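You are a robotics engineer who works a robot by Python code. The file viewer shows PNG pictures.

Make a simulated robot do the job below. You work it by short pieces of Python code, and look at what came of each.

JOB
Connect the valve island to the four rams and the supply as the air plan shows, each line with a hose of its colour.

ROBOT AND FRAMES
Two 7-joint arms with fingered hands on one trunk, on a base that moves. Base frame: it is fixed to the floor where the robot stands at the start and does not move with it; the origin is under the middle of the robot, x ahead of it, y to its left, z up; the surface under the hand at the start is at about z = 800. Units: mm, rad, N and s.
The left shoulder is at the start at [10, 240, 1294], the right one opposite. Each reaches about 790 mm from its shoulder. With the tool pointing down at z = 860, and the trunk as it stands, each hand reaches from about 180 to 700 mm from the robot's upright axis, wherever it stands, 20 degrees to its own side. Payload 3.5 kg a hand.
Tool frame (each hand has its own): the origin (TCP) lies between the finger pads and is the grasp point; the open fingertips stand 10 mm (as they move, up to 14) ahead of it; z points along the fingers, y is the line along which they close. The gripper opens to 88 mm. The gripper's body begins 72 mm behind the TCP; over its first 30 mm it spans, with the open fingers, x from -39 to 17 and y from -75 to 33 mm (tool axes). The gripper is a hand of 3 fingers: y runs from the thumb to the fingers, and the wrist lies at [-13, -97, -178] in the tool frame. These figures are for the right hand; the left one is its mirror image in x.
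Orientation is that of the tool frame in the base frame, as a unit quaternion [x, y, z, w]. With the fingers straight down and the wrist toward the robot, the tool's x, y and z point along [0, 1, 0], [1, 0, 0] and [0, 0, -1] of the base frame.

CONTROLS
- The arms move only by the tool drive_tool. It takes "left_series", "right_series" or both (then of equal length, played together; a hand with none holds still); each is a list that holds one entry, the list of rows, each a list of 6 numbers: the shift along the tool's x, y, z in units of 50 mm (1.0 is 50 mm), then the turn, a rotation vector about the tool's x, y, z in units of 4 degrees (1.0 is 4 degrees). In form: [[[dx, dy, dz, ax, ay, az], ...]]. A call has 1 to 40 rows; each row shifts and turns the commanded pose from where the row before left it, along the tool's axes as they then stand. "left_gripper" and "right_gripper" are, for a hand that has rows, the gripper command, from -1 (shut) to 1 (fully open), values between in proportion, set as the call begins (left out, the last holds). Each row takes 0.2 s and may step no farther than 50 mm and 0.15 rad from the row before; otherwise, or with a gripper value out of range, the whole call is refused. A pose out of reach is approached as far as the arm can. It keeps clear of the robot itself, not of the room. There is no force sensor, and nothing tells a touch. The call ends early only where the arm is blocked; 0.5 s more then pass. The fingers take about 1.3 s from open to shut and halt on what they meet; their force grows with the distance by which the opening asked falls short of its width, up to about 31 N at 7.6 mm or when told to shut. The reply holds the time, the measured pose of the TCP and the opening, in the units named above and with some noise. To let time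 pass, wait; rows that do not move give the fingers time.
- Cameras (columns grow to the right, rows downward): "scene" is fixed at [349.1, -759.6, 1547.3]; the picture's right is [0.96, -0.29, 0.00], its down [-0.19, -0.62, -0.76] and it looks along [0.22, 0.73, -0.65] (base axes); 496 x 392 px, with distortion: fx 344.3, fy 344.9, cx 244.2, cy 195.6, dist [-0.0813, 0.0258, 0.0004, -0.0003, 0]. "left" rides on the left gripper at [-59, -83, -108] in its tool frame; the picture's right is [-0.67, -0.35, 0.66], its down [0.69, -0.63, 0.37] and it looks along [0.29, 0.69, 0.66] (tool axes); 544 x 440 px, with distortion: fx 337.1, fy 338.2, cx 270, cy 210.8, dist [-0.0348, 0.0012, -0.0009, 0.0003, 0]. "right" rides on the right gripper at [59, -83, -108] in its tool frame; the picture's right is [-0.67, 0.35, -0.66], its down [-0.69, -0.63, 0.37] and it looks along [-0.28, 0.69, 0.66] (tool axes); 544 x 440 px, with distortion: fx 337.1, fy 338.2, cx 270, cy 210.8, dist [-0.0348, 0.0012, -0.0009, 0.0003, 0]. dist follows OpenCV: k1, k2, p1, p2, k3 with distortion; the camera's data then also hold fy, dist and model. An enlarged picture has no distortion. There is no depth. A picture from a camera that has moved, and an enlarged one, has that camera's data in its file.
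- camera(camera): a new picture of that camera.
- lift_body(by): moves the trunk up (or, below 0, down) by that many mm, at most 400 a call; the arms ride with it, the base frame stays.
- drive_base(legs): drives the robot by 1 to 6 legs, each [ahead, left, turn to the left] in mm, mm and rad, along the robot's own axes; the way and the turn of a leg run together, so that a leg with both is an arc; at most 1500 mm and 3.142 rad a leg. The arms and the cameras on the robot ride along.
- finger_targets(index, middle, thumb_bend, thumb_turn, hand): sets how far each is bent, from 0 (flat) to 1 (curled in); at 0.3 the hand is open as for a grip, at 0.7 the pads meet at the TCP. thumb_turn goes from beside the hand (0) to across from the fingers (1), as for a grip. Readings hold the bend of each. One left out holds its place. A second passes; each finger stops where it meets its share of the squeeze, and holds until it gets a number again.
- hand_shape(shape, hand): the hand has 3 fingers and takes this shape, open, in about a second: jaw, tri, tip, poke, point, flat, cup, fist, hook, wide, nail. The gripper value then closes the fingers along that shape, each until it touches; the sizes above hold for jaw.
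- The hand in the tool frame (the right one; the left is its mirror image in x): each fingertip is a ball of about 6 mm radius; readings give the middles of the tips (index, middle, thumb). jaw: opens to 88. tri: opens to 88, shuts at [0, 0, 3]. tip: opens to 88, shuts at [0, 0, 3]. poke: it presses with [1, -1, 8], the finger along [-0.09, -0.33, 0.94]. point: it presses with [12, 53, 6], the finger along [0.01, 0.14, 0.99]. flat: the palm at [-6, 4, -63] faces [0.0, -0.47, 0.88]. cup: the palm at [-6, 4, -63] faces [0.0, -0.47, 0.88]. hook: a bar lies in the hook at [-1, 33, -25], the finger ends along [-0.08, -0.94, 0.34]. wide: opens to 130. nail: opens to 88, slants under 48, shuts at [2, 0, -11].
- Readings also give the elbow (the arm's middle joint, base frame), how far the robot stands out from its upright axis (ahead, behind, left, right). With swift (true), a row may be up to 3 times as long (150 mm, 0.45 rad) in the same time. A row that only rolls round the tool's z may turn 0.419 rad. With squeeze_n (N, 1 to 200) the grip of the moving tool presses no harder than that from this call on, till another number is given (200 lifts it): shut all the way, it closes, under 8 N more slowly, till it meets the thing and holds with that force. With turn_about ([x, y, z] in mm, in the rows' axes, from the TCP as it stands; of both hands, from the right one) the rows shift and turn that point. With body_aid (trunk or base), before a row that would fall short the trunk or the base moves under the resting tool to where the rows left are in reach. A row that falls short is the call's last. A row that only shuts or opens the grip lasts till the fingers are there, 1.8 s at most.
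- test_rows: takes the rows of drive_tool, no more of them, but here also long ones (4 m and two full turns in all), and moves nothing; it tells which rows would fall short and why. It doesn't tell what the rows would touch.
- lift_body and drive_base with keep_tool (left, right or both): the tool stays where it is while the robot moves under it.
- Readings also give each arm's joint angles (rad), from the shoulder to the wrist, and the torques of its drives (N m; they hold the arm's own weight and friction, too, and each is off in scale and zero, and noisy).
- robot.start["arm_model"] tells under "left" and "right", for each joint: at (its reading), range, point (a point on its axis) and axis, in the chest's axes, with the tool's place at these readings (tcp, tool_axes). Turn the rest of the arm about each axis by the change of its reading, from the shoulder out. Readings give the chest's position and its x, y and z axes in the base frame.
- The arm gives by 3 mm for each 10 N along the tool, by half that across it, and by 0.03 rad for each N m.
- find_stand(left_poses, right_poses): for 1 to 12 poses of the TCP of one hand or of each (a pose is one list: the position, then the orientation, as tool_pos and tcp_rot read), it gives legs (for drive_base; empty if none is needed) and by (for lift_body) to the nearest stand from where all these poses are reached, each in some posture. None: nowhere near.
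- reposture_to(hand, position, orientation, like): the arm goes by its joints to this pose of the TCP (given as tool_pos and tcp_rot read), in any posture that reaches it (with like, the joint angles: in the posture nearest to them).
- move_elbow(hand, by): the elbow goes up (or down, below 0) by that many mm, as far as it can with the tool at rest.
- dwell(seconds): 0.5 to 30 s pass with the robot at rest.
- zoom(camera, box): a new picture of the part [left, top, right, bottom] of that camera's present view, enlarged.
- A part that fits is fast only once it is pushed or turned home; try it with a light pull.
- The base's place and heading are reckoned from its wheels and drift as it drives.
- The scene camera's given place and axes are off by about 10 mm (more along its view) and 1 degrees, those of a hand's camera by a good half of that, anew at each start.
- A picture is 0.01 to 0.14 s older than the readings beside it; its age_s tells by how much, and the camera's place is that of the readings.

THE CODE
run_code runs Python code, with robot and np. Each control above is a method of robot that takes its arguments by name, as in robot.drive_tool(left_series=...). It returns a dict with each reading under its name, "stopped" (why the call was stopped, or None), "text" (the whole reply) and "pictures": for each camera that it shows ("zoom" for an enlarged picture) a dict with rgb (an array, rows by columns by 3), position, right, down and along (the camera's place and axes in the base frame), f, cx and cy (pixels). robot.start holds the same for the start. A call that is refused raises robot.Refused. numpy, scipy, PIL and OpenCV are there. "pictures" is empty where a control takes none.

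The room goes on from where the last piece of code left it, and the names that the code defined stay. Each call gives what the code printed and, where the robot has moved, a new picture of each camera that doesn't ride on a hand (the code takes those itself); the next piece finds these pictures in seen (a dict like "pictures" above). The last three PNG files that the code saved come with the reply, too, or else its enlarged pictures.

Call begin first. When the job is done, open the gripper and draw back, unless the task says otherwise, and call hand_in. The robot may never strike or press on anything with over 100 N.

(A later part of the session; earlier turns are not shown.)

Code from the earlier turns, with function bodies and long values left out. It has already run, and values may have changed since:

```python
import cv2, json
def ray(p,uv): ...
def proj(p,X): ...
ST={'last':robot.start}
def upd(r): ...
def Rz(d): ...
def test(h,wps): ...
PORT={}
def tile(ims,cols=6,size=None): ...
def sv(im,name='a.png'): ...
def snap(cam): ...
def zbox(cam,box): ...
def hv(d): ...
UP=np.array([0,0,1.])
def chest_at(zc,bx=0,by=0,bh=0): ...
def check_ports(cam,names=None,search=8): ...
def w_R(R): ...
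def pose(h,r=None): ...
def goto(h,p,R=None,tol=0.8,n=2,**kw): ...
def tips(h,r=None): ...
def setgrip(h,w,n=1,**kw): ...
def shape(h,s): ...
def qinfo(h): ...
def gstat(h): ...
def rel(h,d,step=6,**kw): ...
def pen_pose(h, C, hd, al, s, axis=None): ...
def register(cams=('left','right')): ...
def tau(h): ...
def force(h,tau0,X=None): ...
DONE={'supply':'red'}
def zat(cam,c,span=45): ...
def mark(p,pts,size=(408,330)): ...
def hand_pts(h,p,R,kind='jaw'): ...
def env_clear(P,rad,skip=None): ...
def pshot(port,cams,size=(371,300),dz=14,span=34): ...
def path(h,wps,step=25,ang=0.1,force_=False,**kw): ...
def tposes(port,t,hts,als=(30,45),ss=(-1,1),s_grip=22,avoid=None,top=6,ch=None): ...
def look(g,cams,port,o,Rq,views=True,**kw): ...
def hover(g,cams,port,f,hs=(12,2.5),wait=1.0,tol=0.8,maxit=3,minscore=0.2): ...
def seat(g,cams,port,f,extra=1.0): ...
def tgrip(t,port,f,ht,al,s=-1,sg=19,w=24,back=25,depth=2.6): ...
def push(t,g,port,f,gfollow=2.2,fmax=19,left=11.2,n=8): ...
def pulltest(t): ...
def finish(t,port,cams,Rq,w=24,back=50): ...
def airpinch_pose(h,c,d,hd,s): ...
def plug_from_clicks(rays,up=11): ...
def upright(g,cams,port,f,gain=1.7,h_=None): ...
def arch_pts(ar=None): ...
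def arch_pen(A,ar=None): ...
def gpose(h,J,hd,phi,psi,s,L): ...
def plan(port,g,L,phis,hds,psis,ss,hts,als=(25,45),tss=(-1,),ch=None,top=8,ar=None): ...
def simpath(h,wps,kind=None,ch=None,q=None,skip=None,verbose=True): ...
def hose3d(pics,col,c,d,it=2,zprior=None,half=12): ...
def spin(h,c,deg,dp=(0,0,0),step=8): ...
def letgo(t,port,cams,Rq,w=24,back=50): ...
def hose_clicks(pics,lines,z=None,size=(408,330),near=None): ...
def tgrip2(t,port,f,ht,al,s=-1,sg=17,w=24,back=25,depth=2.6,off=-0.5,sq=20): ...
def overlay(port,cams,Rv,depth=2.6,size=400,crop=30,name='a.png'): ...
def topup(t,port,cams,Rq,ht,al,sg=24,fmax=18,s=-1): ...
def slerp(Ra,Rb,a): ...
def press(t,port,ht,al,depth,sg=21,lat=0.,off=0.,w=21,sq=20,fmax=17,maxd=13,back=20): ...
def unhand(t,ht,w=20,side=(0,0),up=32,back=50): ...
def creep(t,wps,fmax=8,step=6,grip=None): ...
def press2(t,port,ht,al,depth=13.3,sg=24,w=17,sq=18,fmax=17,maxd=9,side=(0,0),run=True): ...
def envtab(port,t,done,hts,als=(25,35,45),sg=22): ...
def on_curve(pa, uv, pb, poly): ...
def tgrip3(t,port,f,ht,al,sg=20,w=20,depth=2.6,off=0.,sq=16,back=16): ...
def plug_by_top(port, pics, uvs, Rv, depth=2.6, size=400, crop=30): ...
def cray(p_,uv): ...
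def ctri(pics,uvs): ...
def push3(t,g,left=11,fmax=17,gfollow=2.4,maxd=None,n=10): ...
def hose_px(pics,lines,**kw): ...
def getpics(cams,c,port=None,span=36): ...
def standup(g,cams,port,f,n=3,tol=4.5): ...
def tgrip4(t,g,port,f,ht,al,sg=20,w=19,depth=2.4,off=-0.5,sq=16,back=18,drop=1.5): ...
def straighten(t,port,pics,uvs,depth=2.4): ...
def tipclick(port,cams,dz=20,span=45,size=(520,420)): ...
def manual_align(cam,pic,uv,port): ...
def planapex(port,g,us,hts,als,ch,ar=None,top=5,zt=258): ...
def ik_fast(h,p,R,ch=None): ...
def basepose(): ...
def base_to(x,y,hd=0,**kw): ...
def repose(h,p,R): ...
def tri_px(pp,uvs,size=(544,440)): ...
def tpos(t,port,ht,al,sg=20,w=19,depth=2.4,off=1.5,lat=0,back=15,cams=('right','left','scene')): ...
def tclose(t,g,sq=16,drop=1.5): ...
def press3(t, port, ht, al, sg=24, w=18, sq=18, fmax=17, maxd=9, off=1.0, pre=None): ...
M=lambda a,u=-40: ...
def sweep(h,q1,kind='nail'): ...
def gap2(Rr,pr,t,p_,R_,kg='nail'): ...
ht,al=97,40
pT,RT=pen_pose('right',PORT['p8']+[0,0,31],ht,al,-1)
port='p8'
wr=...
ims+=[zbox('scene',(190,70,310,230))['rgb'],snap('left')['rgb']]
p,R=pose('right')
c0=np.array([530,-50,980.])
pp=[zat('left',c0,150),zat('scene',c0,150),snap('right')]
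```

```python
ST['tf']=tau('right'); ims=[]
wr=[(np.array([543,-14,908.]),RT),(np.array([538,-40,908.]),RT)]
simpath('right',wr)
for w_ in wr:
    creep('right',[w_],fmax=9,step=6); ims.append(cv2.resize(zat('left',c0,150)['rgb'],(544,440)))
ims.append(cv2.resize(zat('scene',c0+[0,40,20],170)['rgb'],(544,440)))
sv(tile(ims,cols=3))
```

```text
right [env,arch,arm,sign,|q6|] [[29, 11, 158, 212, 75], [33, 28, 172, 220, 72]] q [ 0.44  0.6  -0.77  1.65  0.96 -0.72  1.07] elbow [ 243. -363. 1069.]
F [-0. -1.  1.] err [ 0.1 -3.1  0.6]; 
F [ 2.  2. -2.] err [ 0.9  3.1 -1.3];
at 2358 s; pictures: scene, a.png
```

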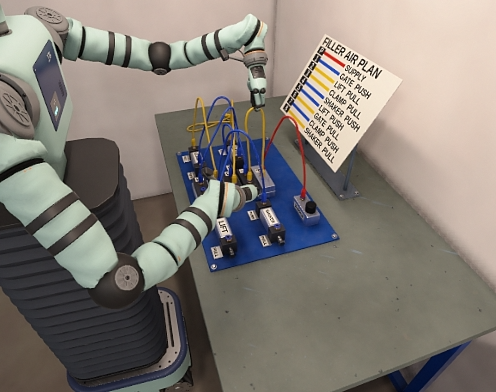

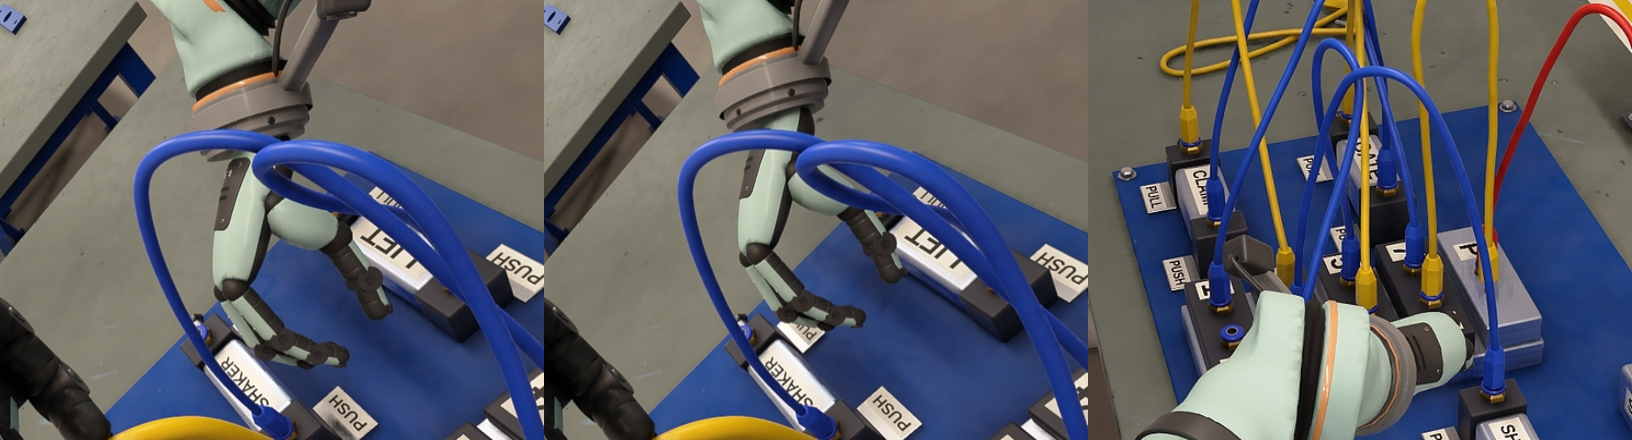

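```python
ST['tf']=tau('right')
creep('right',[(np.array([538,-70,910.]),RT)],fmax=9,step=8)
ims=[]
for n in ('p4','shaker_push','lift_push','p5','p6','p8'):
    ims.append(cv2.resize(zat('right',PORT[n]+[0,0,10],22)['rgb'],(408,330)))
for n in ('p4','shaker_push'):
    ims.append(cv2.resize(zat('scene',PORT[n]+[0,0,10],22)['rgb'],(408,330)))
sv(tile(ims,cols=4)); sv(snap('right')['rgb'],'b.png')
```

```text
F [ 1.  1. -1.] err [-0.8 -1.1 -0.4];
at 2360 s; pictures: scene, a.png, b.png
```

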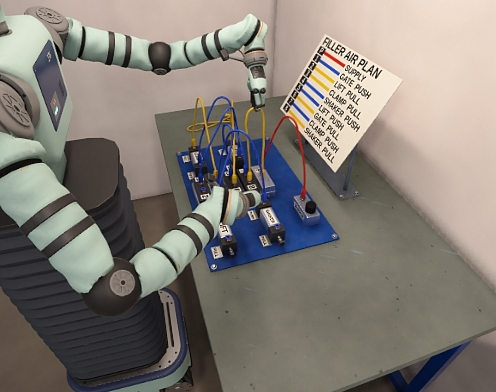

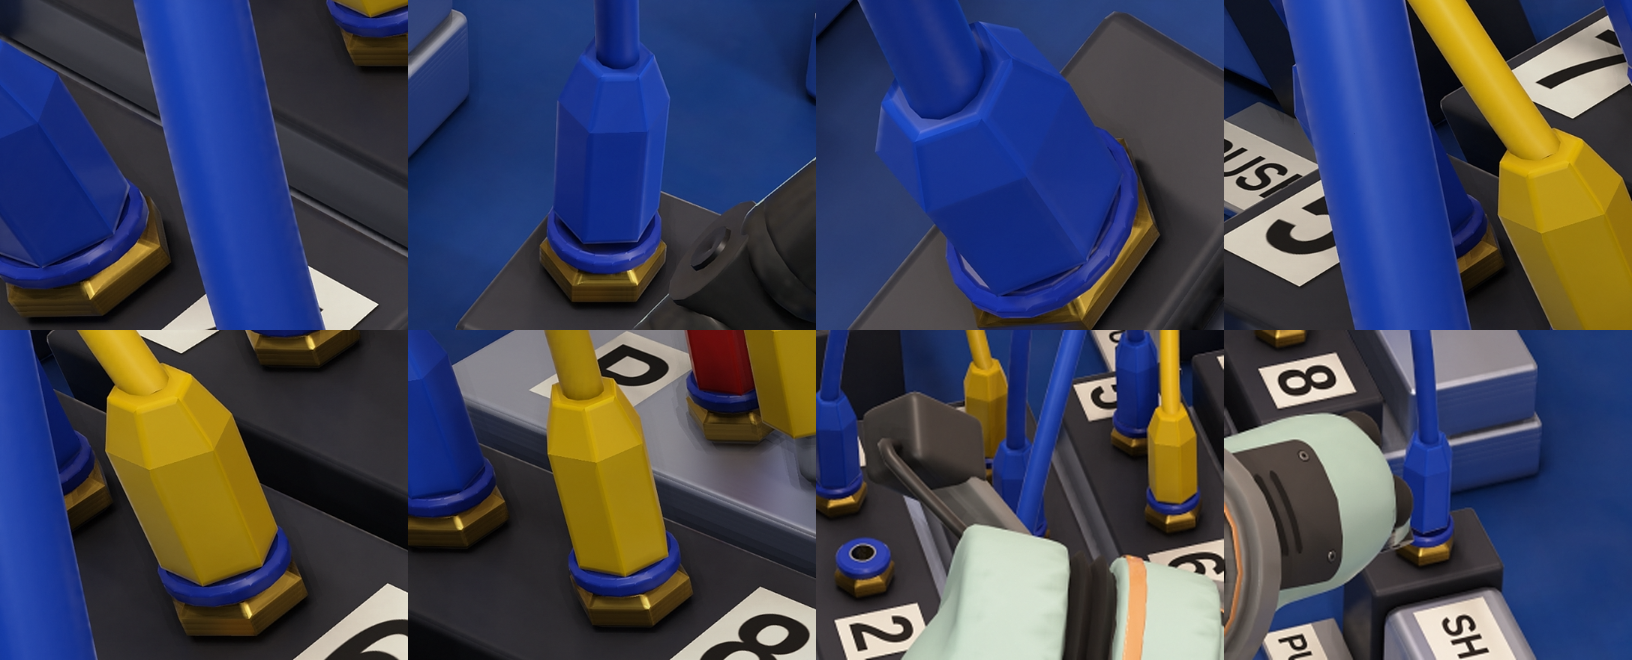

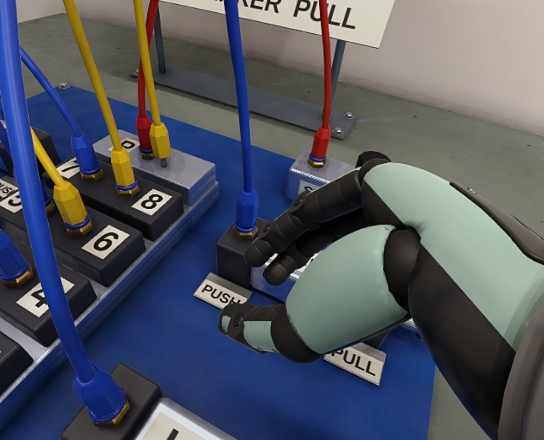

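```python
register(('right',))
h2,a2=85,38
p2_,R2=pen_pose('right',PORT['shaker_push']+[0,0,25],h2,a2,-1); pre2=p2_-hv(h2)*42+[0,0,16]
wr=[(np.array([565,-85,915.]),slerp(RT,R2,0.5)),(pre2,R2)]; simpath('right',wr+[(p2_,R2)],skip='shaker_push'); path('right',wr,step=12)
ims=[]; pshot('shaker_push',('right',),size=(544,440),span=22,dz=10)
print(press3('right','shaker_push',h2,a2,off=0.5))
pshot('shaker_push',('right','scene'),size=(544,440),span=22,dz=10); sv(tile(ims,cols=3))
```

```text
right 0 ; drift {'d': array([-6.605, -1.392,  0.   ]), 'th': np.float64(-0.14819566744408771)} rms 0.0
right [env,arch,arm,sign,|q6|] [[60, 60, 192, 208, 70], [52, 29, 147, 159, 75], [36, -9, 128, 151, 73]] q [ 0.54  0.37 -0.69  1.33  0.71 -0.73  1.22] elbow [ 276. -294. 1058.]
F [ 2.  1. -1.] err [-0.8 -1.3 -0.3]; F [ 1.  0. -1.] err [0.1 0.9 1.4]; 
w 5.7 tips [[5.1, 6.9, 2.3], [-10.0, 9.8, 2.9], [0.7, -8.2, 2.7]] gap 4.6 [-2.3 -0.7  1.7] [-0.2  0.5 -0.1]
-0.8 mm 5.1 N; -2.4 mm 11.7 N; -3.3 mm 15.6 N; -5.2 mm 18.8 N; w 5.9 tips [[8.0, 3.2, 2.5], [-9.7, 10.9, 2.7], [3.2, -5.5, 2.2]] gap 0.6
True
at 2374 s; pictures: scene, a.png
```

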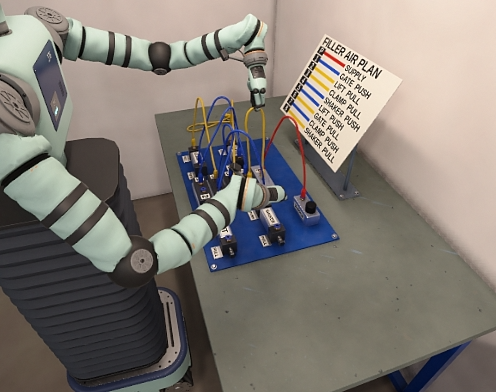

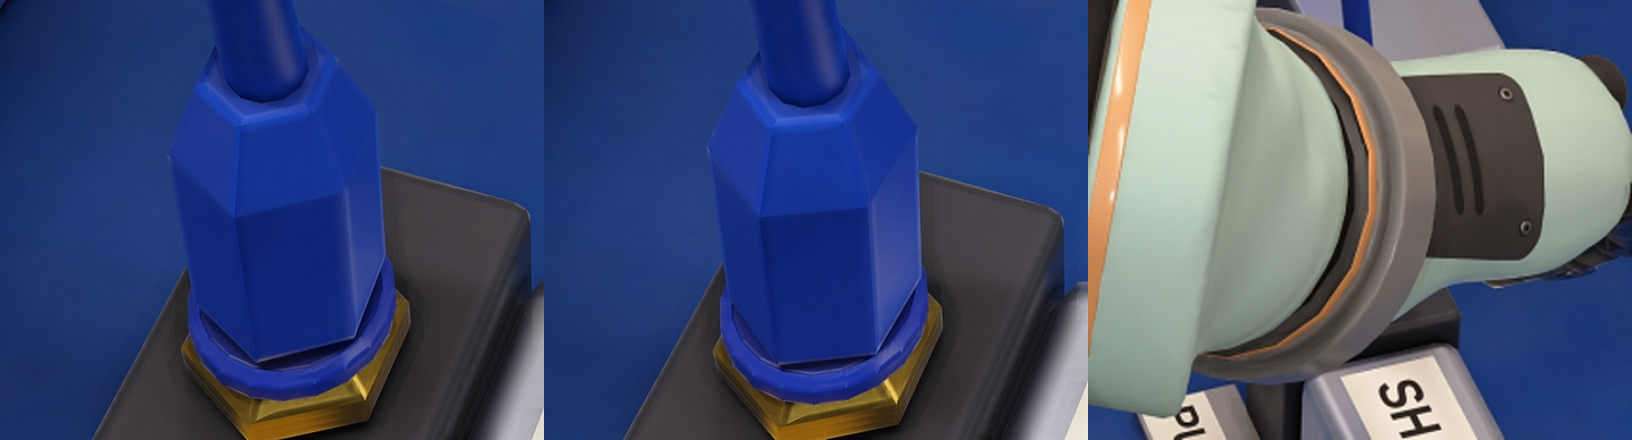

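```python
def press3(t,port,ht,al,sg=24,w=18,sq=20,fmax=18,maxd=9,off=1.0,lat=0.0,verbose=True):
    p0,R0=pose(t); C=PORT[port]+[0,0,sg+0.5]+hv(ht)*off+hv(ht-90)*lat; p,R=pen_pose(t,C,ht,al,-1)
    setgrip(t,w+2,n=1); ST['tf']=tau(t)
    if not creep(t,[(p-hv(ht)*15+[0,0,5],R),(p,R)],fmax=9): return False
    goto(t,p,R,n=1); t0=tau(t); ST['t0']=t0; z0=pose(t)[0]
    setgrip(t,0,n=3,squeeze_n=sq); print(gstat(t),force(t,t0).round(1),(pose(t)[0]-z0).round(1))
    for k in range(9):
        rel(t,[0,0,-3],step=3); F=force(t,t0); print('%.1f mm %.1f N'%((pose(t)[0]-z0)[2],F[2]),end='; ')
        if F[2]>fmax or (pose(t)[0]-z0)[2]<-maxd: break
    print(gstat(t)); rel(t,[0,0,max(F[2]-12,0)*0.25],step=2.5); print('left on',force(t,t0).round(1)); setgrip(t,w+2,n=3); print('opened at',(pose(t)[0]-z0).round(1))
    path(t,[(p-hv(ht)*16+[0,0,3],R),(p0,R0)],step=8); return True
ims=[]; pshot('shaker_push',('right',),size=(544,440),span=22,dz=10)
print(press3('right','shaker_push',h2,a2,off=1.5))
pshot('shaker_push',('right',),size=(544,440),span=22,dz=10); sv(tile(ims,cols=3))
```

```text
F [-3. -3.  2.] err [0.7 0.6 0.5]; F [-1. -2.  1.] err [-1.1 -0.8  0.7]; 
w 8.2 tips [[5.0, 4.7, 2.7], [-9.4, 7.6, 2.7], [0.8, -11.5, 1.6]] gap 5.6 [2.  1.5 0.1] [-0.1 -0.4 -0.4]
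-0.6 mm 6.3 N; -2.6 mm 10.2 N; -3.2 mm 12.4 N; -4.1 mm 19.3 N; w 5.4 tips [[6.0, 5.1, 2.5], [-11.0, 7.2, 3.1], [3.4, -9.9, 1.3]] gap 4.1
left on [ 3.1  2.1 16.5]
opened at [ -0.   -0.4 -10.8]
True
at 2386 s; pictures: scene, a.png
```

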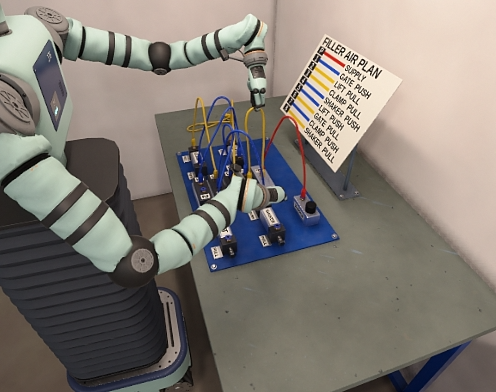

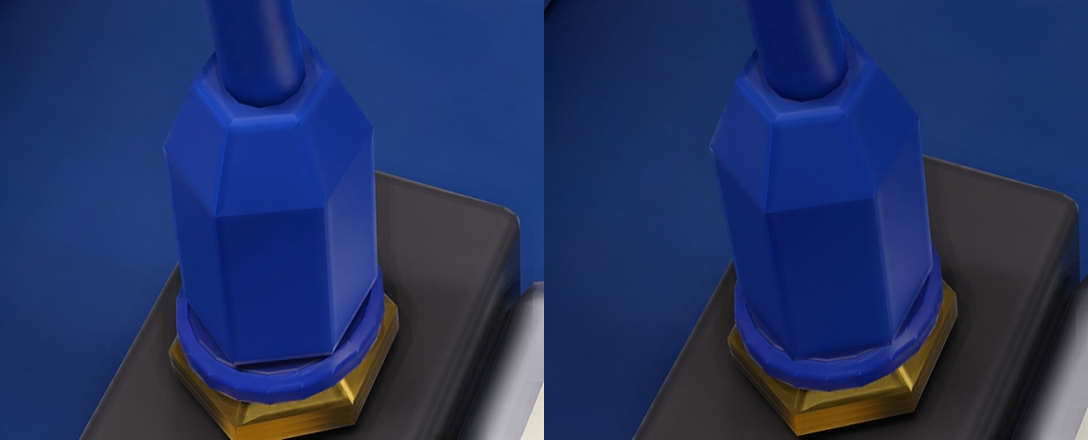

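```python
p,R=pose('right')
pr,Rr=airpinch_pose('right',(630,-215,900),(0,0,-1),95,-1)
wr=[(p+[0,-50,25],R),(np.array([625,-200,960.]),slerp(R,Rr,0.6)),(pr+[0,0,40],Rr),(pr,Rr)]
print(test('right',wr)[:200]); simpath('right',wr)
```

```text
right hand would fall short: row 4, 5 (row 4: the arm is stretched; short by 6.0 mm and 0.07 rad; the last pose is in reach with the trunk moved by -100.0 mm; with body_aid the robot looks for a place
right [env,arch,arm,sign,|q6|] [[57, 54, 159, 166, 75], [73, 103, 205, 186, 51], [85, 164, 271, 217, -1], [72, 130, 239, 229, -1]] q [ 0.27  0.5  -0.31  1.12  2.76 -1.2  -0.01] elbow [ 202. -351. 1042.]
at 2386 s; pictures: scene
```

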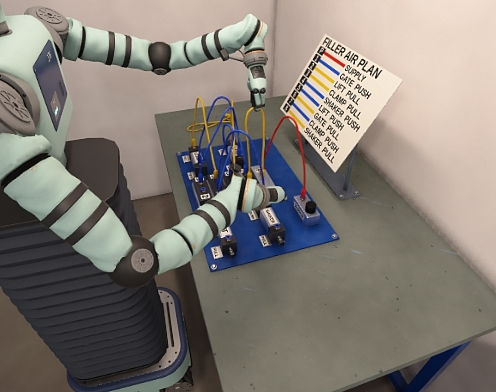

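```python
pL,RL=pose('left'); print(pL,basepose(),ST['last']['chest position'])
R2_=M(12,-65)@Rz(-35)@RL; p2_=np.array([640,0,1088.])
for st in [(80,-60,0),(80,-120,5),(75,-150,10),(75,-200,10),(60,-250,10),(60,-280,12)]:
    for zc in (1250,1200):
        ch=chest_at(zc,*st); row=[]
        for (a_,b_) in ((pL,RL),(p2_,R2_)):
            b=ik_fast('left',a_,b_,ch); row.append('L:%s'%(None if b is None else round(b[0],2)))
        for hd,c_ in ((100,(660,-30,950)),(105,(621,-127,975)),(117,(621,-127,975)),(95,(630,-215,900))):
            p_,R_=airpinch_pose('right',c_,(0,0,-1),hd,-1); b=ik_fast('right',p_,R_,ch); row.append('%d:%s'%(hd,None if b is None else round(b[0],2)))
        for h_ in (-35,-20):
            p_,R_=pen_pose('left',PORT['shaker_pull']+[0,0,31],h_,47,-1); b=ik_fast('left',p_,R_,ch); row.append('T%d:%s'%(h_,None if b is None else round(b[0],2)))
        print(st,zc,' '.join(row))
for h_ in (-45,-35,-28,-20):
    p_,R_=pen_pose('left',PORT['shaker_pull']+[0,0,31],h_,47,-1); H=hand_pts('left',p_,R_); print(h_,round(arch_pen(H)[1]),round(env_clear(H[0]-[0,0,14],H[1],'shaker_pull')),[gap2(*airpinch_pose('right',PORT['shaker_pull']+[0,0,114],(0,0,-1),hg,-1)[::-1],'left',p_,R_) for hg in (95,105,115)])
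```

```text
[ 617.654   82.615 1100.1  ] (np.float64(79.58976906093389), np.float64(19.70693235006188), np.float64(-0.033604108417923065)) [63.3, 21.3, 1295.5]
(80, -60, 0) 1250 L:0.14 L:0.37 100:0.47 105:0.31 117:0.31 95:0.29 T-35:0.56 T-20:0.65
(80, -60, 0) 1200 L:0.19 L:0.43 100:0.32 105:0.26 117:0.29 95:0.28 T-35:0.43 T-20:0.47
(80, -120, 5) 1250 L:0.18 L:0.63 100:0.45 105:0.33 117:0.34 95:0.25 T-35:0.51 T-20:0.52
(80, -120, 5) 1200 L:0.25 L:0.65 100:0.33 105:0.3 117:0.27 95:0.29 T-35:0.42 T-20:0.39
(75, -150, 10) 1250 L:0.23 L:None 100:0.4 105:0.34 117:0.31 95:0.23 T-35:0.6 T-20:0.59
(75, -150, 10) 1200 L:0.29 L:None 100:0.31 105:0.31 117:0.25 95:0.31 T-35:0.5 T-20:0.44
(75, -200, 10) 1250 L:0.29 L:None 100:0.65 105:0.27 117:0.29 95:0.24 T-35:0.46 T-20:0.44
(75, -200, 10) 1200 L:0.37 L:None 100:0.38 105:0.28 117:0.31 95:0.23 T-35:0.42 T-20:0.35
(60, -250, 10) 1250 L:None L:None 100:None 105:0.33 117:0.42 95:0.3 T-35:0.35 T-20:0.41
(60, -250, 10) 1200 L:None L:None 100:0.66 105:0.3 117:0.29 95:0.24 T-35:0.32 T-20:0.34
(60, -280, 12) 1250 L:None L:None 100:None 105:0.35 117:0.45 95:0.3 T-35:0.32 T-20:0.43
(60, -280, 12) 1200 L:None L:None 100:0.84 105:0.3 117:0.3 95:0.24 T-35:0.28 T-20:0.37
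-45 35 17 ['24(th1-b2)', '28(th1-b2)', '32(th1-th2)']
-35 42 17 ['20(th2-cam)', '24(th1-b2)', '28(th1-b2)']
-28 43 17 ['12(cam-cam)', '21(th1-b2)', '25(th1-b2)']
-20 46 17 ['3(cam-cam)', '14(cam-cam)', '22(th1-b2)']
at 2386 s; pictures: none, as the robot has not moved
```

```python
path('right',wr[:2],step=20)
p,R=pose('left'); path('left',[(p+[3,-14,-4],M(3,-65)@R)],step=5,ang=0.03); p1=pose('left')[0]
base_to(80,-100,0,keep_tool='left'); print(pose('left')[0]-p1,gstat('left'))
r=upd(robot.lift_body(by=-85.0,keep_tool='both')); print(r['stopped'],pose('left')[0]-p1,gstat('left'),qinfo('left'),pose('right')[0],qinfo('right'))
shape('right','nail'); setgrip('right',24,n=1)
pr,Rr=airpinch_pose('right',(630,-215,900),(0,0,-1),95,-1); wr=[(pr+[0,-40,45],Rr),(pr,Rr)]
print(test('right',wr)[:100]); simpath('right',wr); path('right',wr,step=20); print(qinfo('right'))
register(('left',))
ims=[]
for n in ('p8','P','p7','p6','p5','p4','shaker_push','supply'):
    try: ims.append(cv2.resize(zat('right',PORT[n]+[0,0,8],20)['rgb'],(408,330)))
    except Exception as e: print(n,e)
sv(tile(ims,cols=4)); sv(snap('right')['rgb'],'b.png')
```

```text
stopped None [ 79.8 -97.4   0.3]
[-0.793  2.602 -0.6  ] w 0.0 tips [[-3.0, 5.3, -9.6], [7.1, -1.7, -49.2], [-2.4, -9.0, -10.8]] gap -1.2
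None [-0.19   3.701  0.6  ] w 0.0 tips [[-3.0, 5.3, -9.6], [7.1, -1.7, -49.2], [-2.4, -9.0, -10.8]] gap -1.2 left q [ 1.14  0.72 -0.37  1.32  2.32 -2.09 -0.18] margin 0.54 elbow [395.7, 276.9, 1140.3] [ 628.224 -315.613  962.2  ] right q [ 0.47  0.87 -0.38  1.45  2.23 -0.8   0.38] margin 0.63 elbow [256.8, -546.5, 1035.1]
every row is in reach
right fingertips at the last pose, as now bent (base frame): [[657.0, -215.0, 
right [env,arch,arm,sign,|q6|] [[80, 232, 324, 254, 84], [35, 187, 316, 227, 98]] q [ 0.5   0.39 -0.28  1.06  2.49 -0.99  0.02] elbow [ 274. -429.  962.]
right q [ 0.5   0.39 -0.26  1.05  2.48 -1.01  0.03] margin 0.38 elbow [280.5, -428.0, 961.8]
left 0 ; drift {'d': array([-6.605, -1.392,  0.   ]), 'th': np.float64(-0.14819566744408771)} rms 0.0
at 2401 s; pictures: scene, a.png, b.png
```

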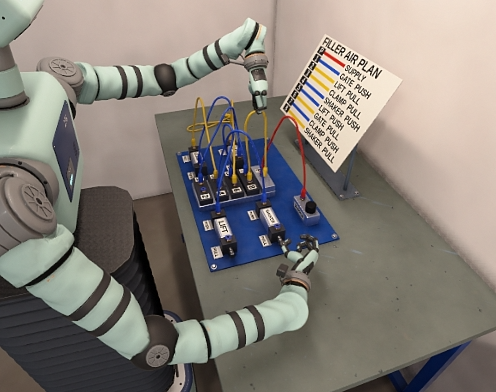

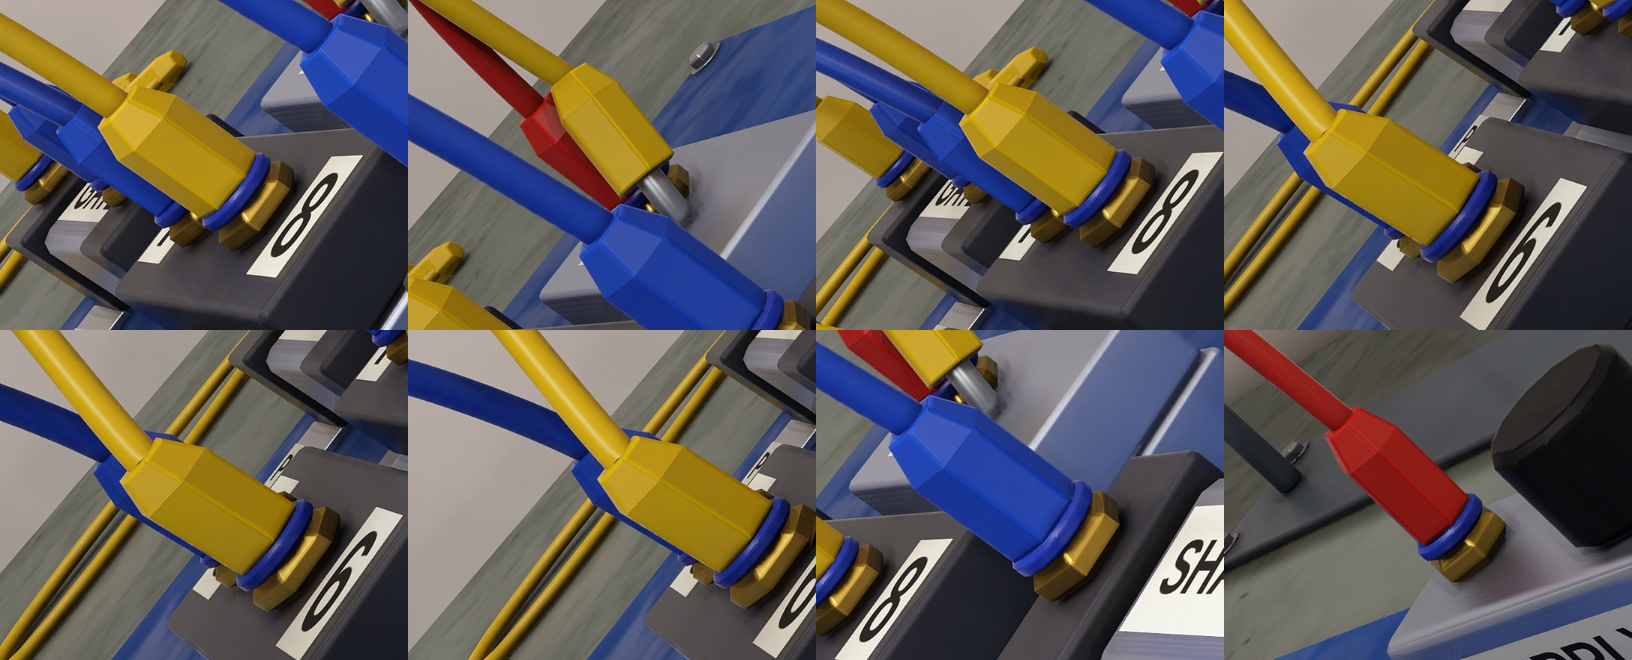

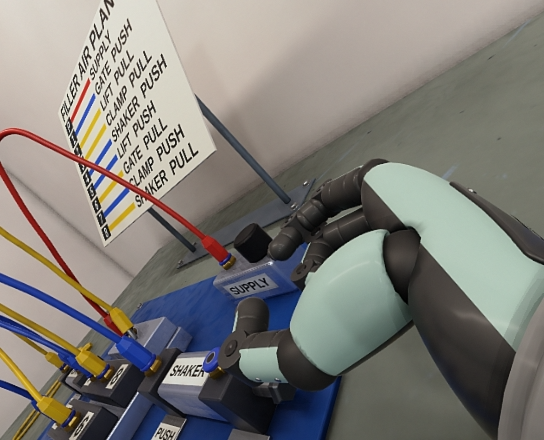

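```python
def seatview(cam,n,half=13,size=400,dz=3):
    pic=zat(cam,PORT[n]+[0,0,dz],half*1.6); C=PORT[n]+[0,0,dz]; v=C-pic['position']; dist=np.linalg.norm(v); v/=dist
    r_=np.cross(v,UP); r_/=np.linalg.norm(r_); u_=np.cross(r_,v); s=np.linspace(-half,half,size); X,Y=np.meshgrid(s,-s)
    P=C+X[...,None]*r_+Y[...,None]*u_; uv=proj(pic,P.reshape(-1,3)).reshape(size,size,2).astype(np.float32)
    im=cv2.remap(pic['rgb'],uv[...,0],uv[...,1],cv2.INTER_CUBIC); im=np.clip((im/255.)**0.8*255,0,255).astype(np.uint8)
    cv2.putText(im,'%s el%.0f d%.0f'%(n,np.degrees(np.arcsin(-v[2])),dist),(4,16),0,0.5,(255,255,255),1); return im
sv(tile([seatview('right',n) for n in ('p8','p6','shaker_push','supply')],cols=4))
```

```text
at 2401 s; pictures: a.png
```

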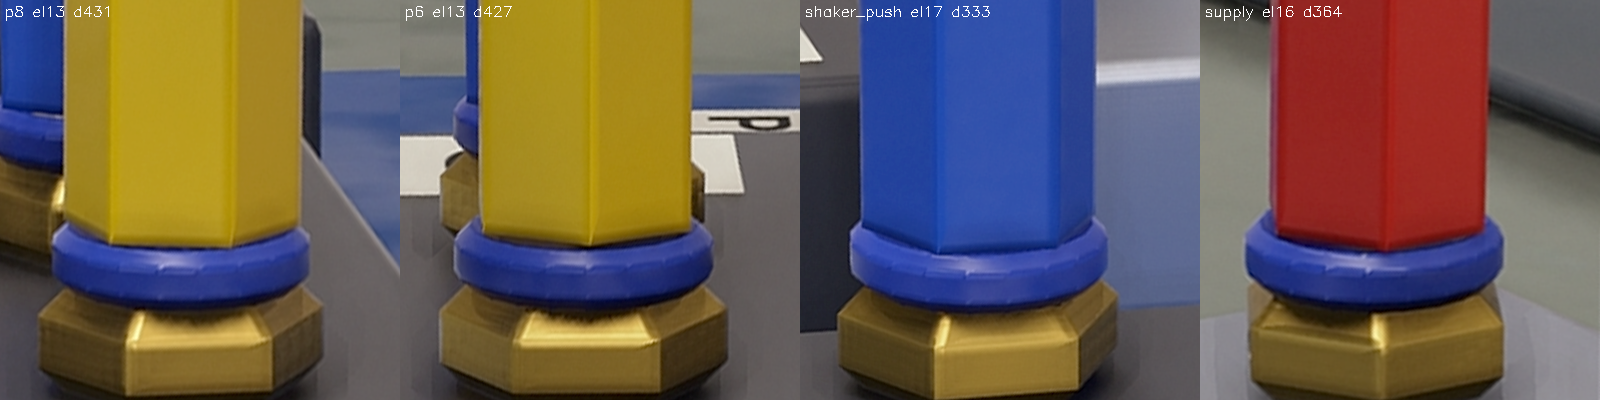

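```python
p,R=pose('right'); path('right',[(p+[25,20,55],R)],step=15)
p,R=pose('left'); print(p)
wl=[(np.array([626,52,1101.]),slerp(R,R2_,0.35)),(np.array([633,27,1097.]),slerp(R,R2_,0.7)),(np.array([640,2,1089.]),R2_)]
for w_ in wl: print(round(np.linalg.norm(w_[0]-(PORT['p8']+[0,0,30])),1),end=' ')
print('was',np.linalg.norm(pL-(PORT['p8']+[0,0,30])).round(1))
print(test('left',wl)[:100]); simpath('left',wl)
```

```text
[ 620.233   74.309 1096.   ]
214.0 216.4 218.2 was 209.7
every row is in reach
left fingertips at the last pose, as now bent (base frame): [[641.0, 2.0, 1099
left [env,arch,arm,sign,|q6|] [[201, 29, 250, 233, 213], [204, 25, 231, 218, 224], [206, 19, 209, 198, 234]] q [ 1.34  0.45 -0.4   0.85  2.51 -2.39 -0.69] elbow [ 429.  185. 1168.]
at 2403 s; pictures: scene
```

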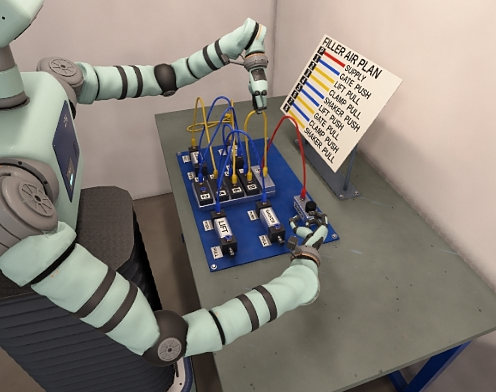

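```python
wl=[(np.array([626,52,1098.]),slerp(R,R2_,0.35)),(np.array([633,27,1092.]),slerp(R,R2_,0.7)),(np.array([640,2,1082.]),R2_)]
path('left',wl,step=6,ang=0.04); upd(robot.dwell(seconds=1.5)); print(gstat('left'),qinfo('left'))
c0=np.array([662,-20,910.]); pp=[zat(cm,c0,85) for cm in ('right','left','scene')]
sv(tile([mark(q_,[c0],size=(544,440)) for q_ in pp],cols=3))
o,_=check_ports('left',search=8); print({k:v.round(1) for k,v in o.items()}); o,_=check_ports('right',search=8); print({k:v.round(1) for k,v in o.items()})
```

```text
w 0.0 tips [[-3.0, 5.3, -9.6], [7.1, -1.7, -49.2], [-2.4, -9.0, -10.8]] gap -1.2 left q [ 1.33  0.45 -0.41  0.86  2.5  -2.37 -0.7 ] margin 0.36 elbow [431.8, 189.6, 1162.2]
{'lift_pull': array([-1.6,  4.1, -0. ]), 'shaker_pull': array([-2.1,  3.8, -0. ])}
{}
at 2409 s; pictures: scene, a.png
```

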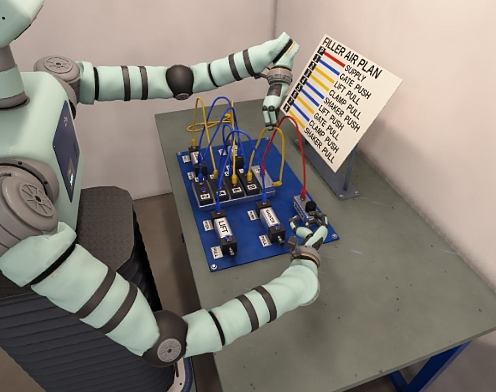

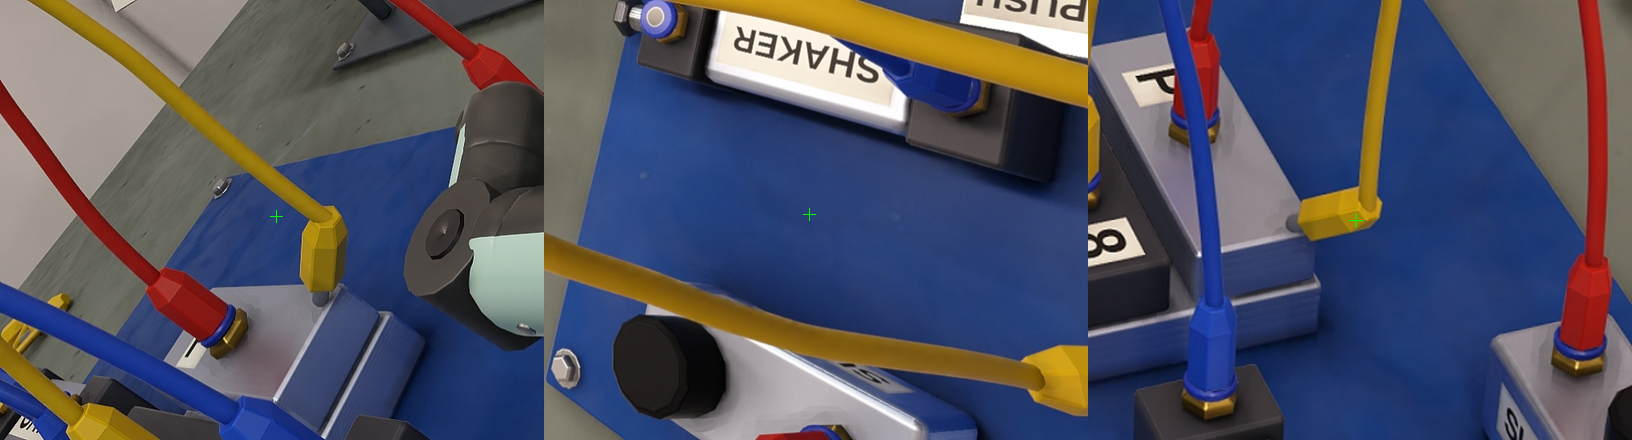

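```python
register(('left',))
p,R=pose('left'); R3=M(10,-100)@Rz(-12)@R
wl=[(p+[-3,-7,-1],slerp(R,R3,0.5)),(p+[-7,-14,-4],R3)]
print([round(np.linalg.norm(w_[0]-(PORT['p8']+[0,0,30])),1) for w_ in wl],test('left',wl)[:100]); simpath('left',wl)
path('left',wl,step=4,ang=0.03); upd(robot.dwell(seconds=1.5)); print(gstat('left'),qinfo('left'))
c0=np.array([662,-20,900.]); pp=[zat(cm,c0,85) for cm in ('right','left','scene')]
sv(tile([mark(q_,[c0],size=(544,440)) for q_ in pp],cols=3))
```

```text
left 2 [-1.9  3.9]; drift {'d': array([-4.844, -5.327,  0.   ]), 'th': np.float64(-0.1200194901236483)} rms 0.17
[np.float64(217.3), np.float64(217.3)] every row is in reach
left fingertips at the last pose, as now bent (base frame): [[635.0, -9.0, 108
left [env,arch,arm,sign,|q6|] [[195, 14, 202, 182, 240], [189, 15, 200, 168, 249]] q [ 1.37  0.39 -0.39  0.66  2.72 -2.54 -0.85] elbow [ 435.  160. 1172.]
w 0.0 tips [[-3.0, 5.3, -9.6], [7.1, -1.7, -49.2], [-2.4, -9.0, -10.8]] gap -1.2 left q [ 1.39  0.39 -0.39  0.64  2.71 -2.54 -0.86] margin 0.15 elbow [433.1, 164.2, 1175.5]
at 2413 s; pictures: scene, a.png
```

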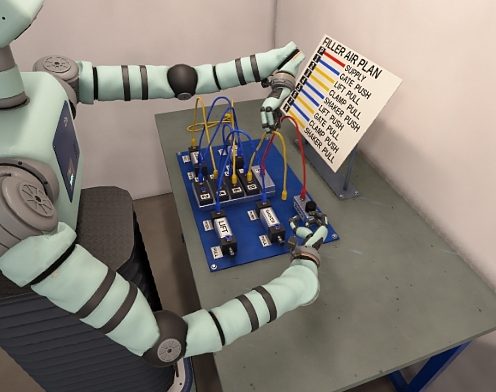

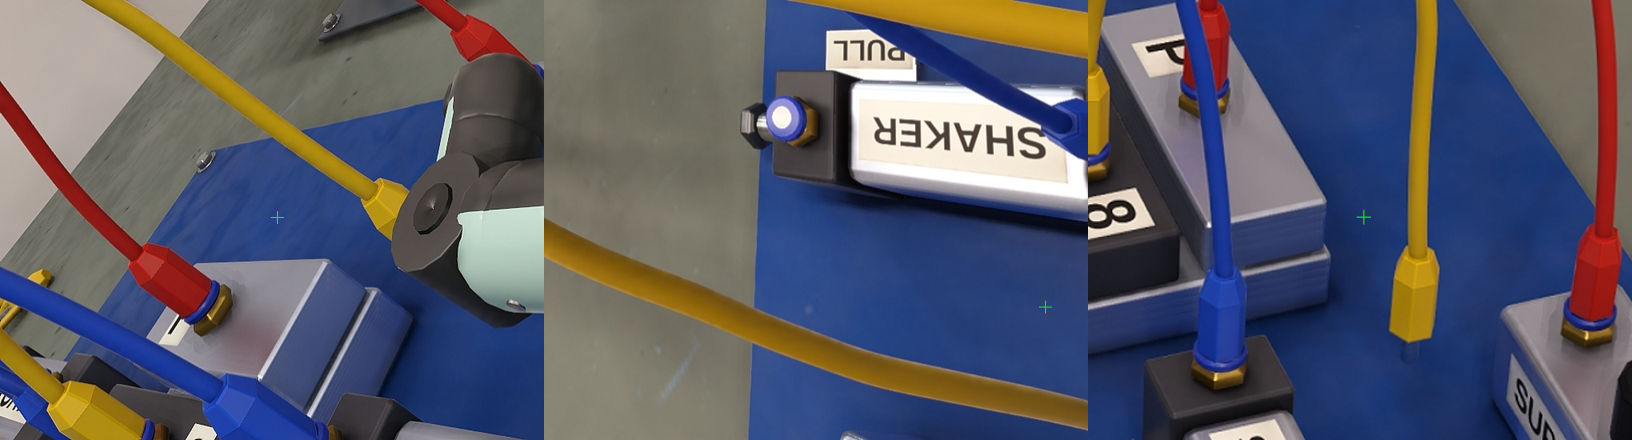

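```python
p,R=pose('left'); path('left',[(p+[-18,0,-1],R)],step=4); upd(robot.dwell(seconds=1.5))
pr,Rr=airpinch_pose('right',(678,-105,950),(0,0,-1),102,-1); simpath('right',[(pr,Rr)]); path('right',[(pr,Rr)],step=15)
c0=np.array([664,-18,920.]); pp=[zat(cm,c0,85) for cm in ('right','left','scene')]
sv(tile([mark(q_,[c0],size=(544,440)) for q_ in pp],cols=3)); print([q_['position'].round() for q_ in pp])
```

```text
right [env,arch,arm,sign,|q6|] [[68, 76, 142, 108, 90]] q [ 0.79  0.22 -0.35  0.82  2.41 -0.98  0.07] elbow [ 349. -364. 1002.]
[array([ 620., -228., 1009.]), array([ 632.,  107., 1142.]), array([ 357., -741., 1537.])]
at 2418 s; pictures: scene, a.png
```

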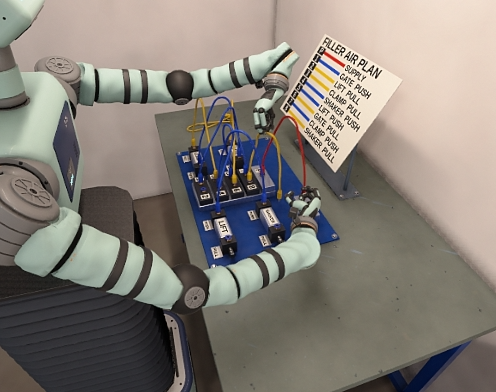

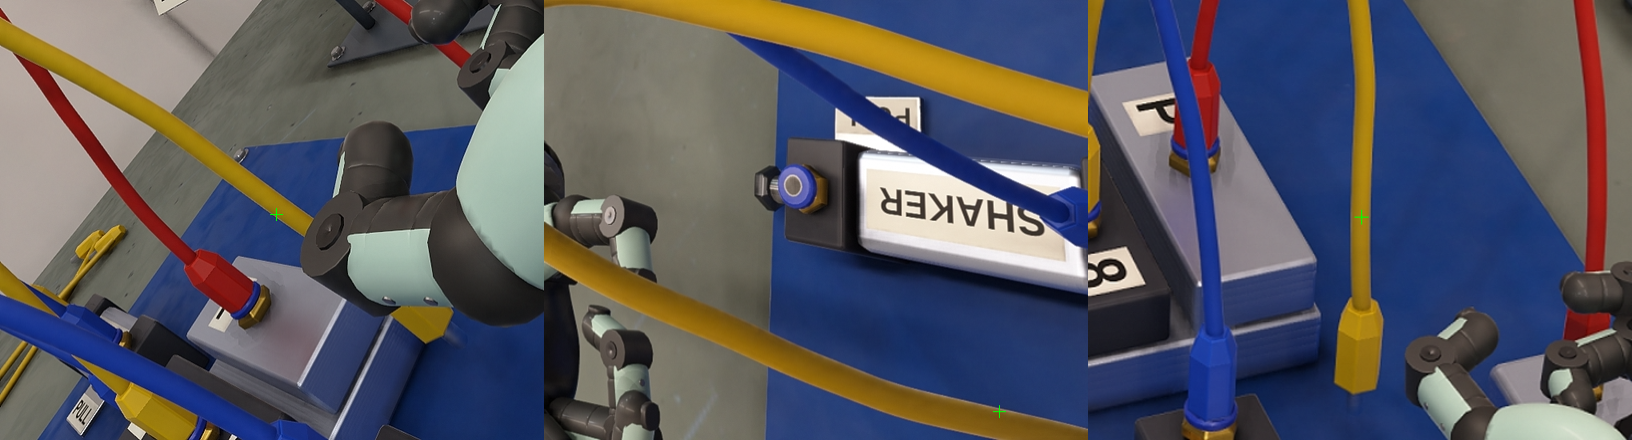

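```python
c,d=hose_clicks(pp,[[(130,107),(260,193)],[(300,372),(420,404)],[(277,100),(276,200)]],z=950,size=(544,440))
o_,d_=ray(pp[2],np.array([273,303.])*np.array(pp[2]['rgb'].shape[1::-1])/(544,440)); s_=(c[1]-o_[1])/d_[1]; top=o_+s_*d_; print('top',top)
zp=top[2]+72; c=c+d*(c[2]-zp); c[2]=zp; print(c)
d=np.array([0.0,0.0,-1.]); pg,Rg=airpinch_pose('right',c,d,102,-1)
wr=[(pg-Rg[:,2]*24,Rg)]; simpath('right',wr+[(pg,Rg)]); path('right',wr,step=10)
T_=tips('right'); pp=[zat(cm,c,40) for cm in ('right','left','scene')]
sv(tile([mark(q_,[c,c+d*20,c-d*20,T_[0],T_[2]],size=(544,440)) for q_ in pp],cols=3))
```

```text
hose [662.4 -21.  950. ] [ 0.09  0.06 -0.99] sv 0.32
top [664.994 -20.972 889.04 ]
[661.434 -21.602 961.04 ]
right [env,arch,arm,sign,|q6|] [[53, 31, 103, 94, 81], [45, 17, 96, 96, 76]] q [ 0.81  0.11 -0.44  0.89  2.31 -0.76  0.05] elbow [ 346. -329.  998.]
at 2420 s; pictures: scene, a.png
```

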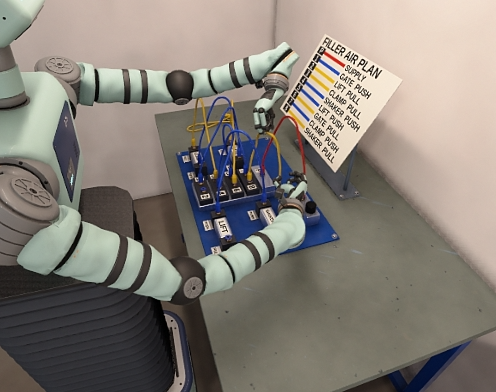

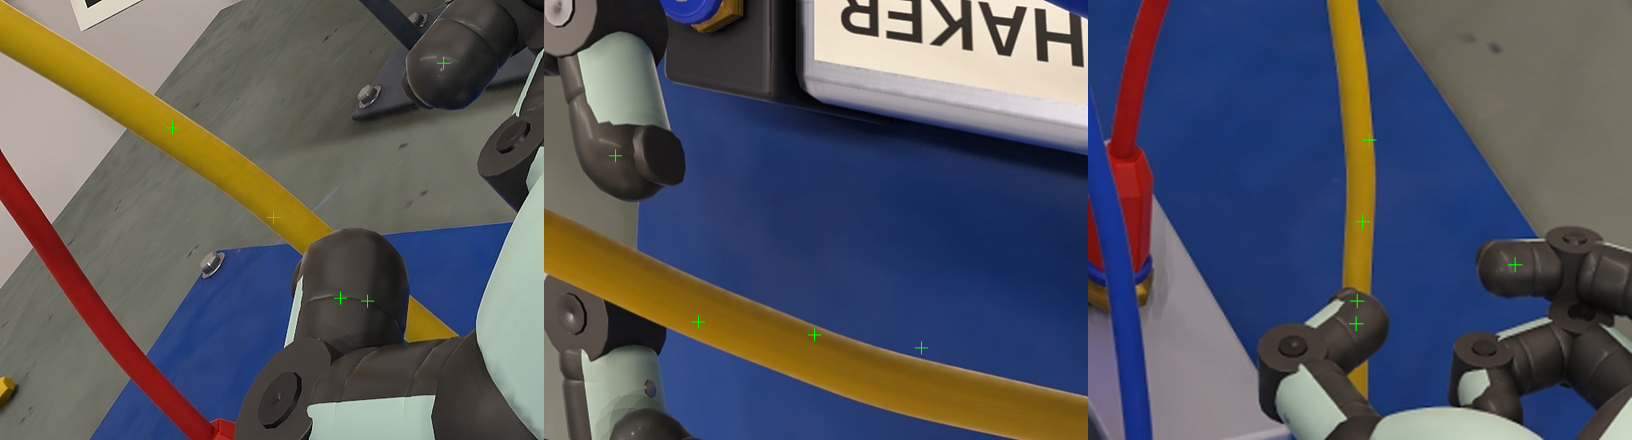

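```python
c,d=hose_clicks(pp,[[(230,166),(315,232)],[(216,337),(326,380)],[(273,180),(271,260)]],z=zp,size=(544,440))
assert np.linalg.norm(c[:2]-[661.4,-21.6])<12
d=np.array([0.03,0.03,-1.]); pg,Rg=airpinch_pose('right',c,d,102,-1)
goto('right',pg+Rg[:,2]*1.0,Rg,step=6,tol=0.7); upd(robot.dwell(seconds=0.5))
T_=tips('right'); print((T_[[0,2]].mean(0)-c).round(1))
pp=[zat(cm,c,35) for cm in ('right','left','scene')]
sv(tile([mark(q_,[c,T_[0],T_[2]],size=(544,440)) for q_ in pp],cols=3))
```

```text
hose [664.  -16.6 961.1] [ 0.16  0.28 -0.95] sv 0.30
[ 0.5 -2.  -1.1]
at 2423 s; pictures: scene, a.png
```

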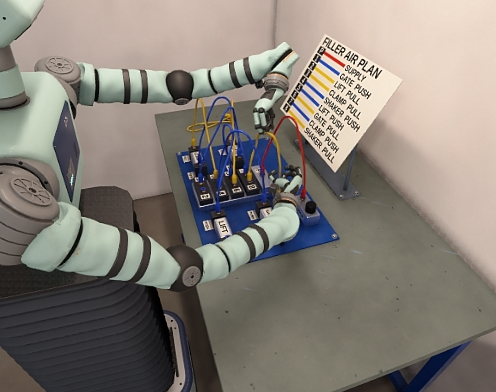

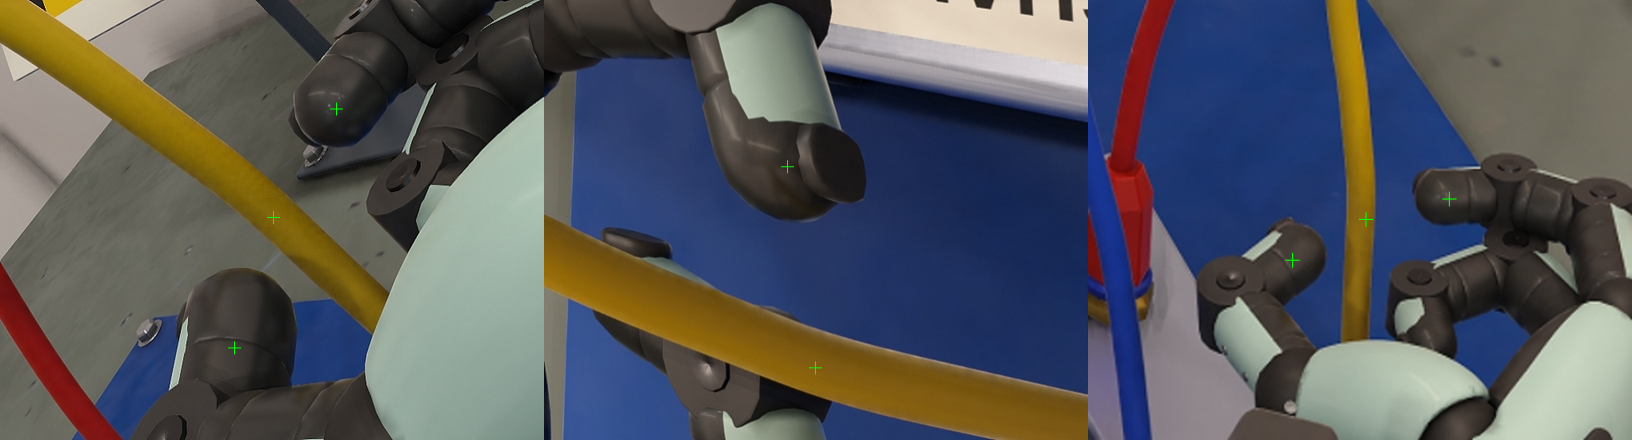

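```python
setgrip('right',0,n=2,squeeze_n=7); print(gstat('right'))
pp=[zat(cm,c,35) for cm in ('right','left','scene')]
sv(tile([cv2.resize(q_['rgb'],(544,440)) for q_ in pp],cols=3))
```

```text
w 0.1 tips [[3.2, 2.9, -9.0], [-7.7, -3.1, -42.0], [2.1, -8.7, -10.1]] gap -3.4
at 2425 s; pictures: scene, a.png
```

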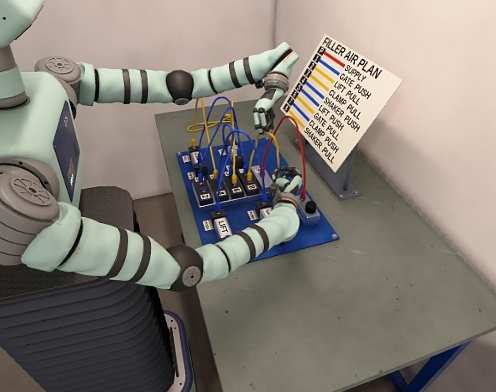

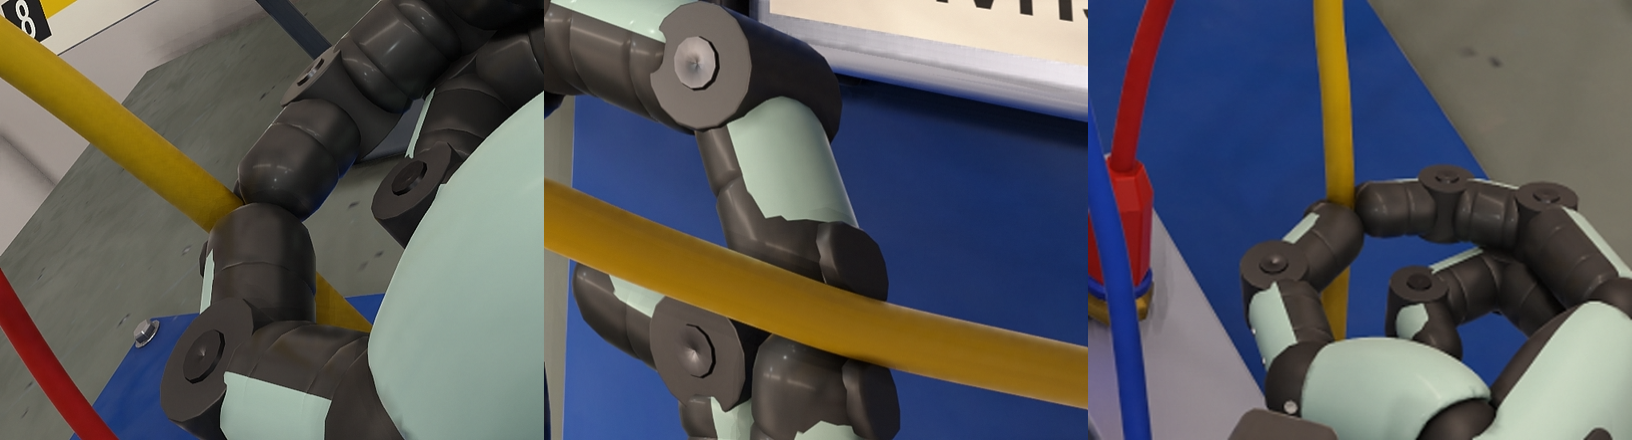

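```python
setgrip('right',22,n=2); upd(robot.dwell(seconds=0.5)); rel('right',Rg[:,2]*4.0+Rg[:,1]*(-1.0),step=3)
setgrip('right',0,n=2,squeeze_n=7); print(gstat('right'))
pp=[zat(cm,c,35) for cm in ('right','left','scene')]
sv(tile([cv2.resize(q_['rgb'],(544,440)) for q_ in pp],cols=3))
```

```text
w 0.4 tips [[5.6, 4.1, -9.9], [-7.1, -2.8, -41.7], [2.7, -9.8, -11.0]] gap -1.5
at 2430 s; pictures: scene, a.png
```

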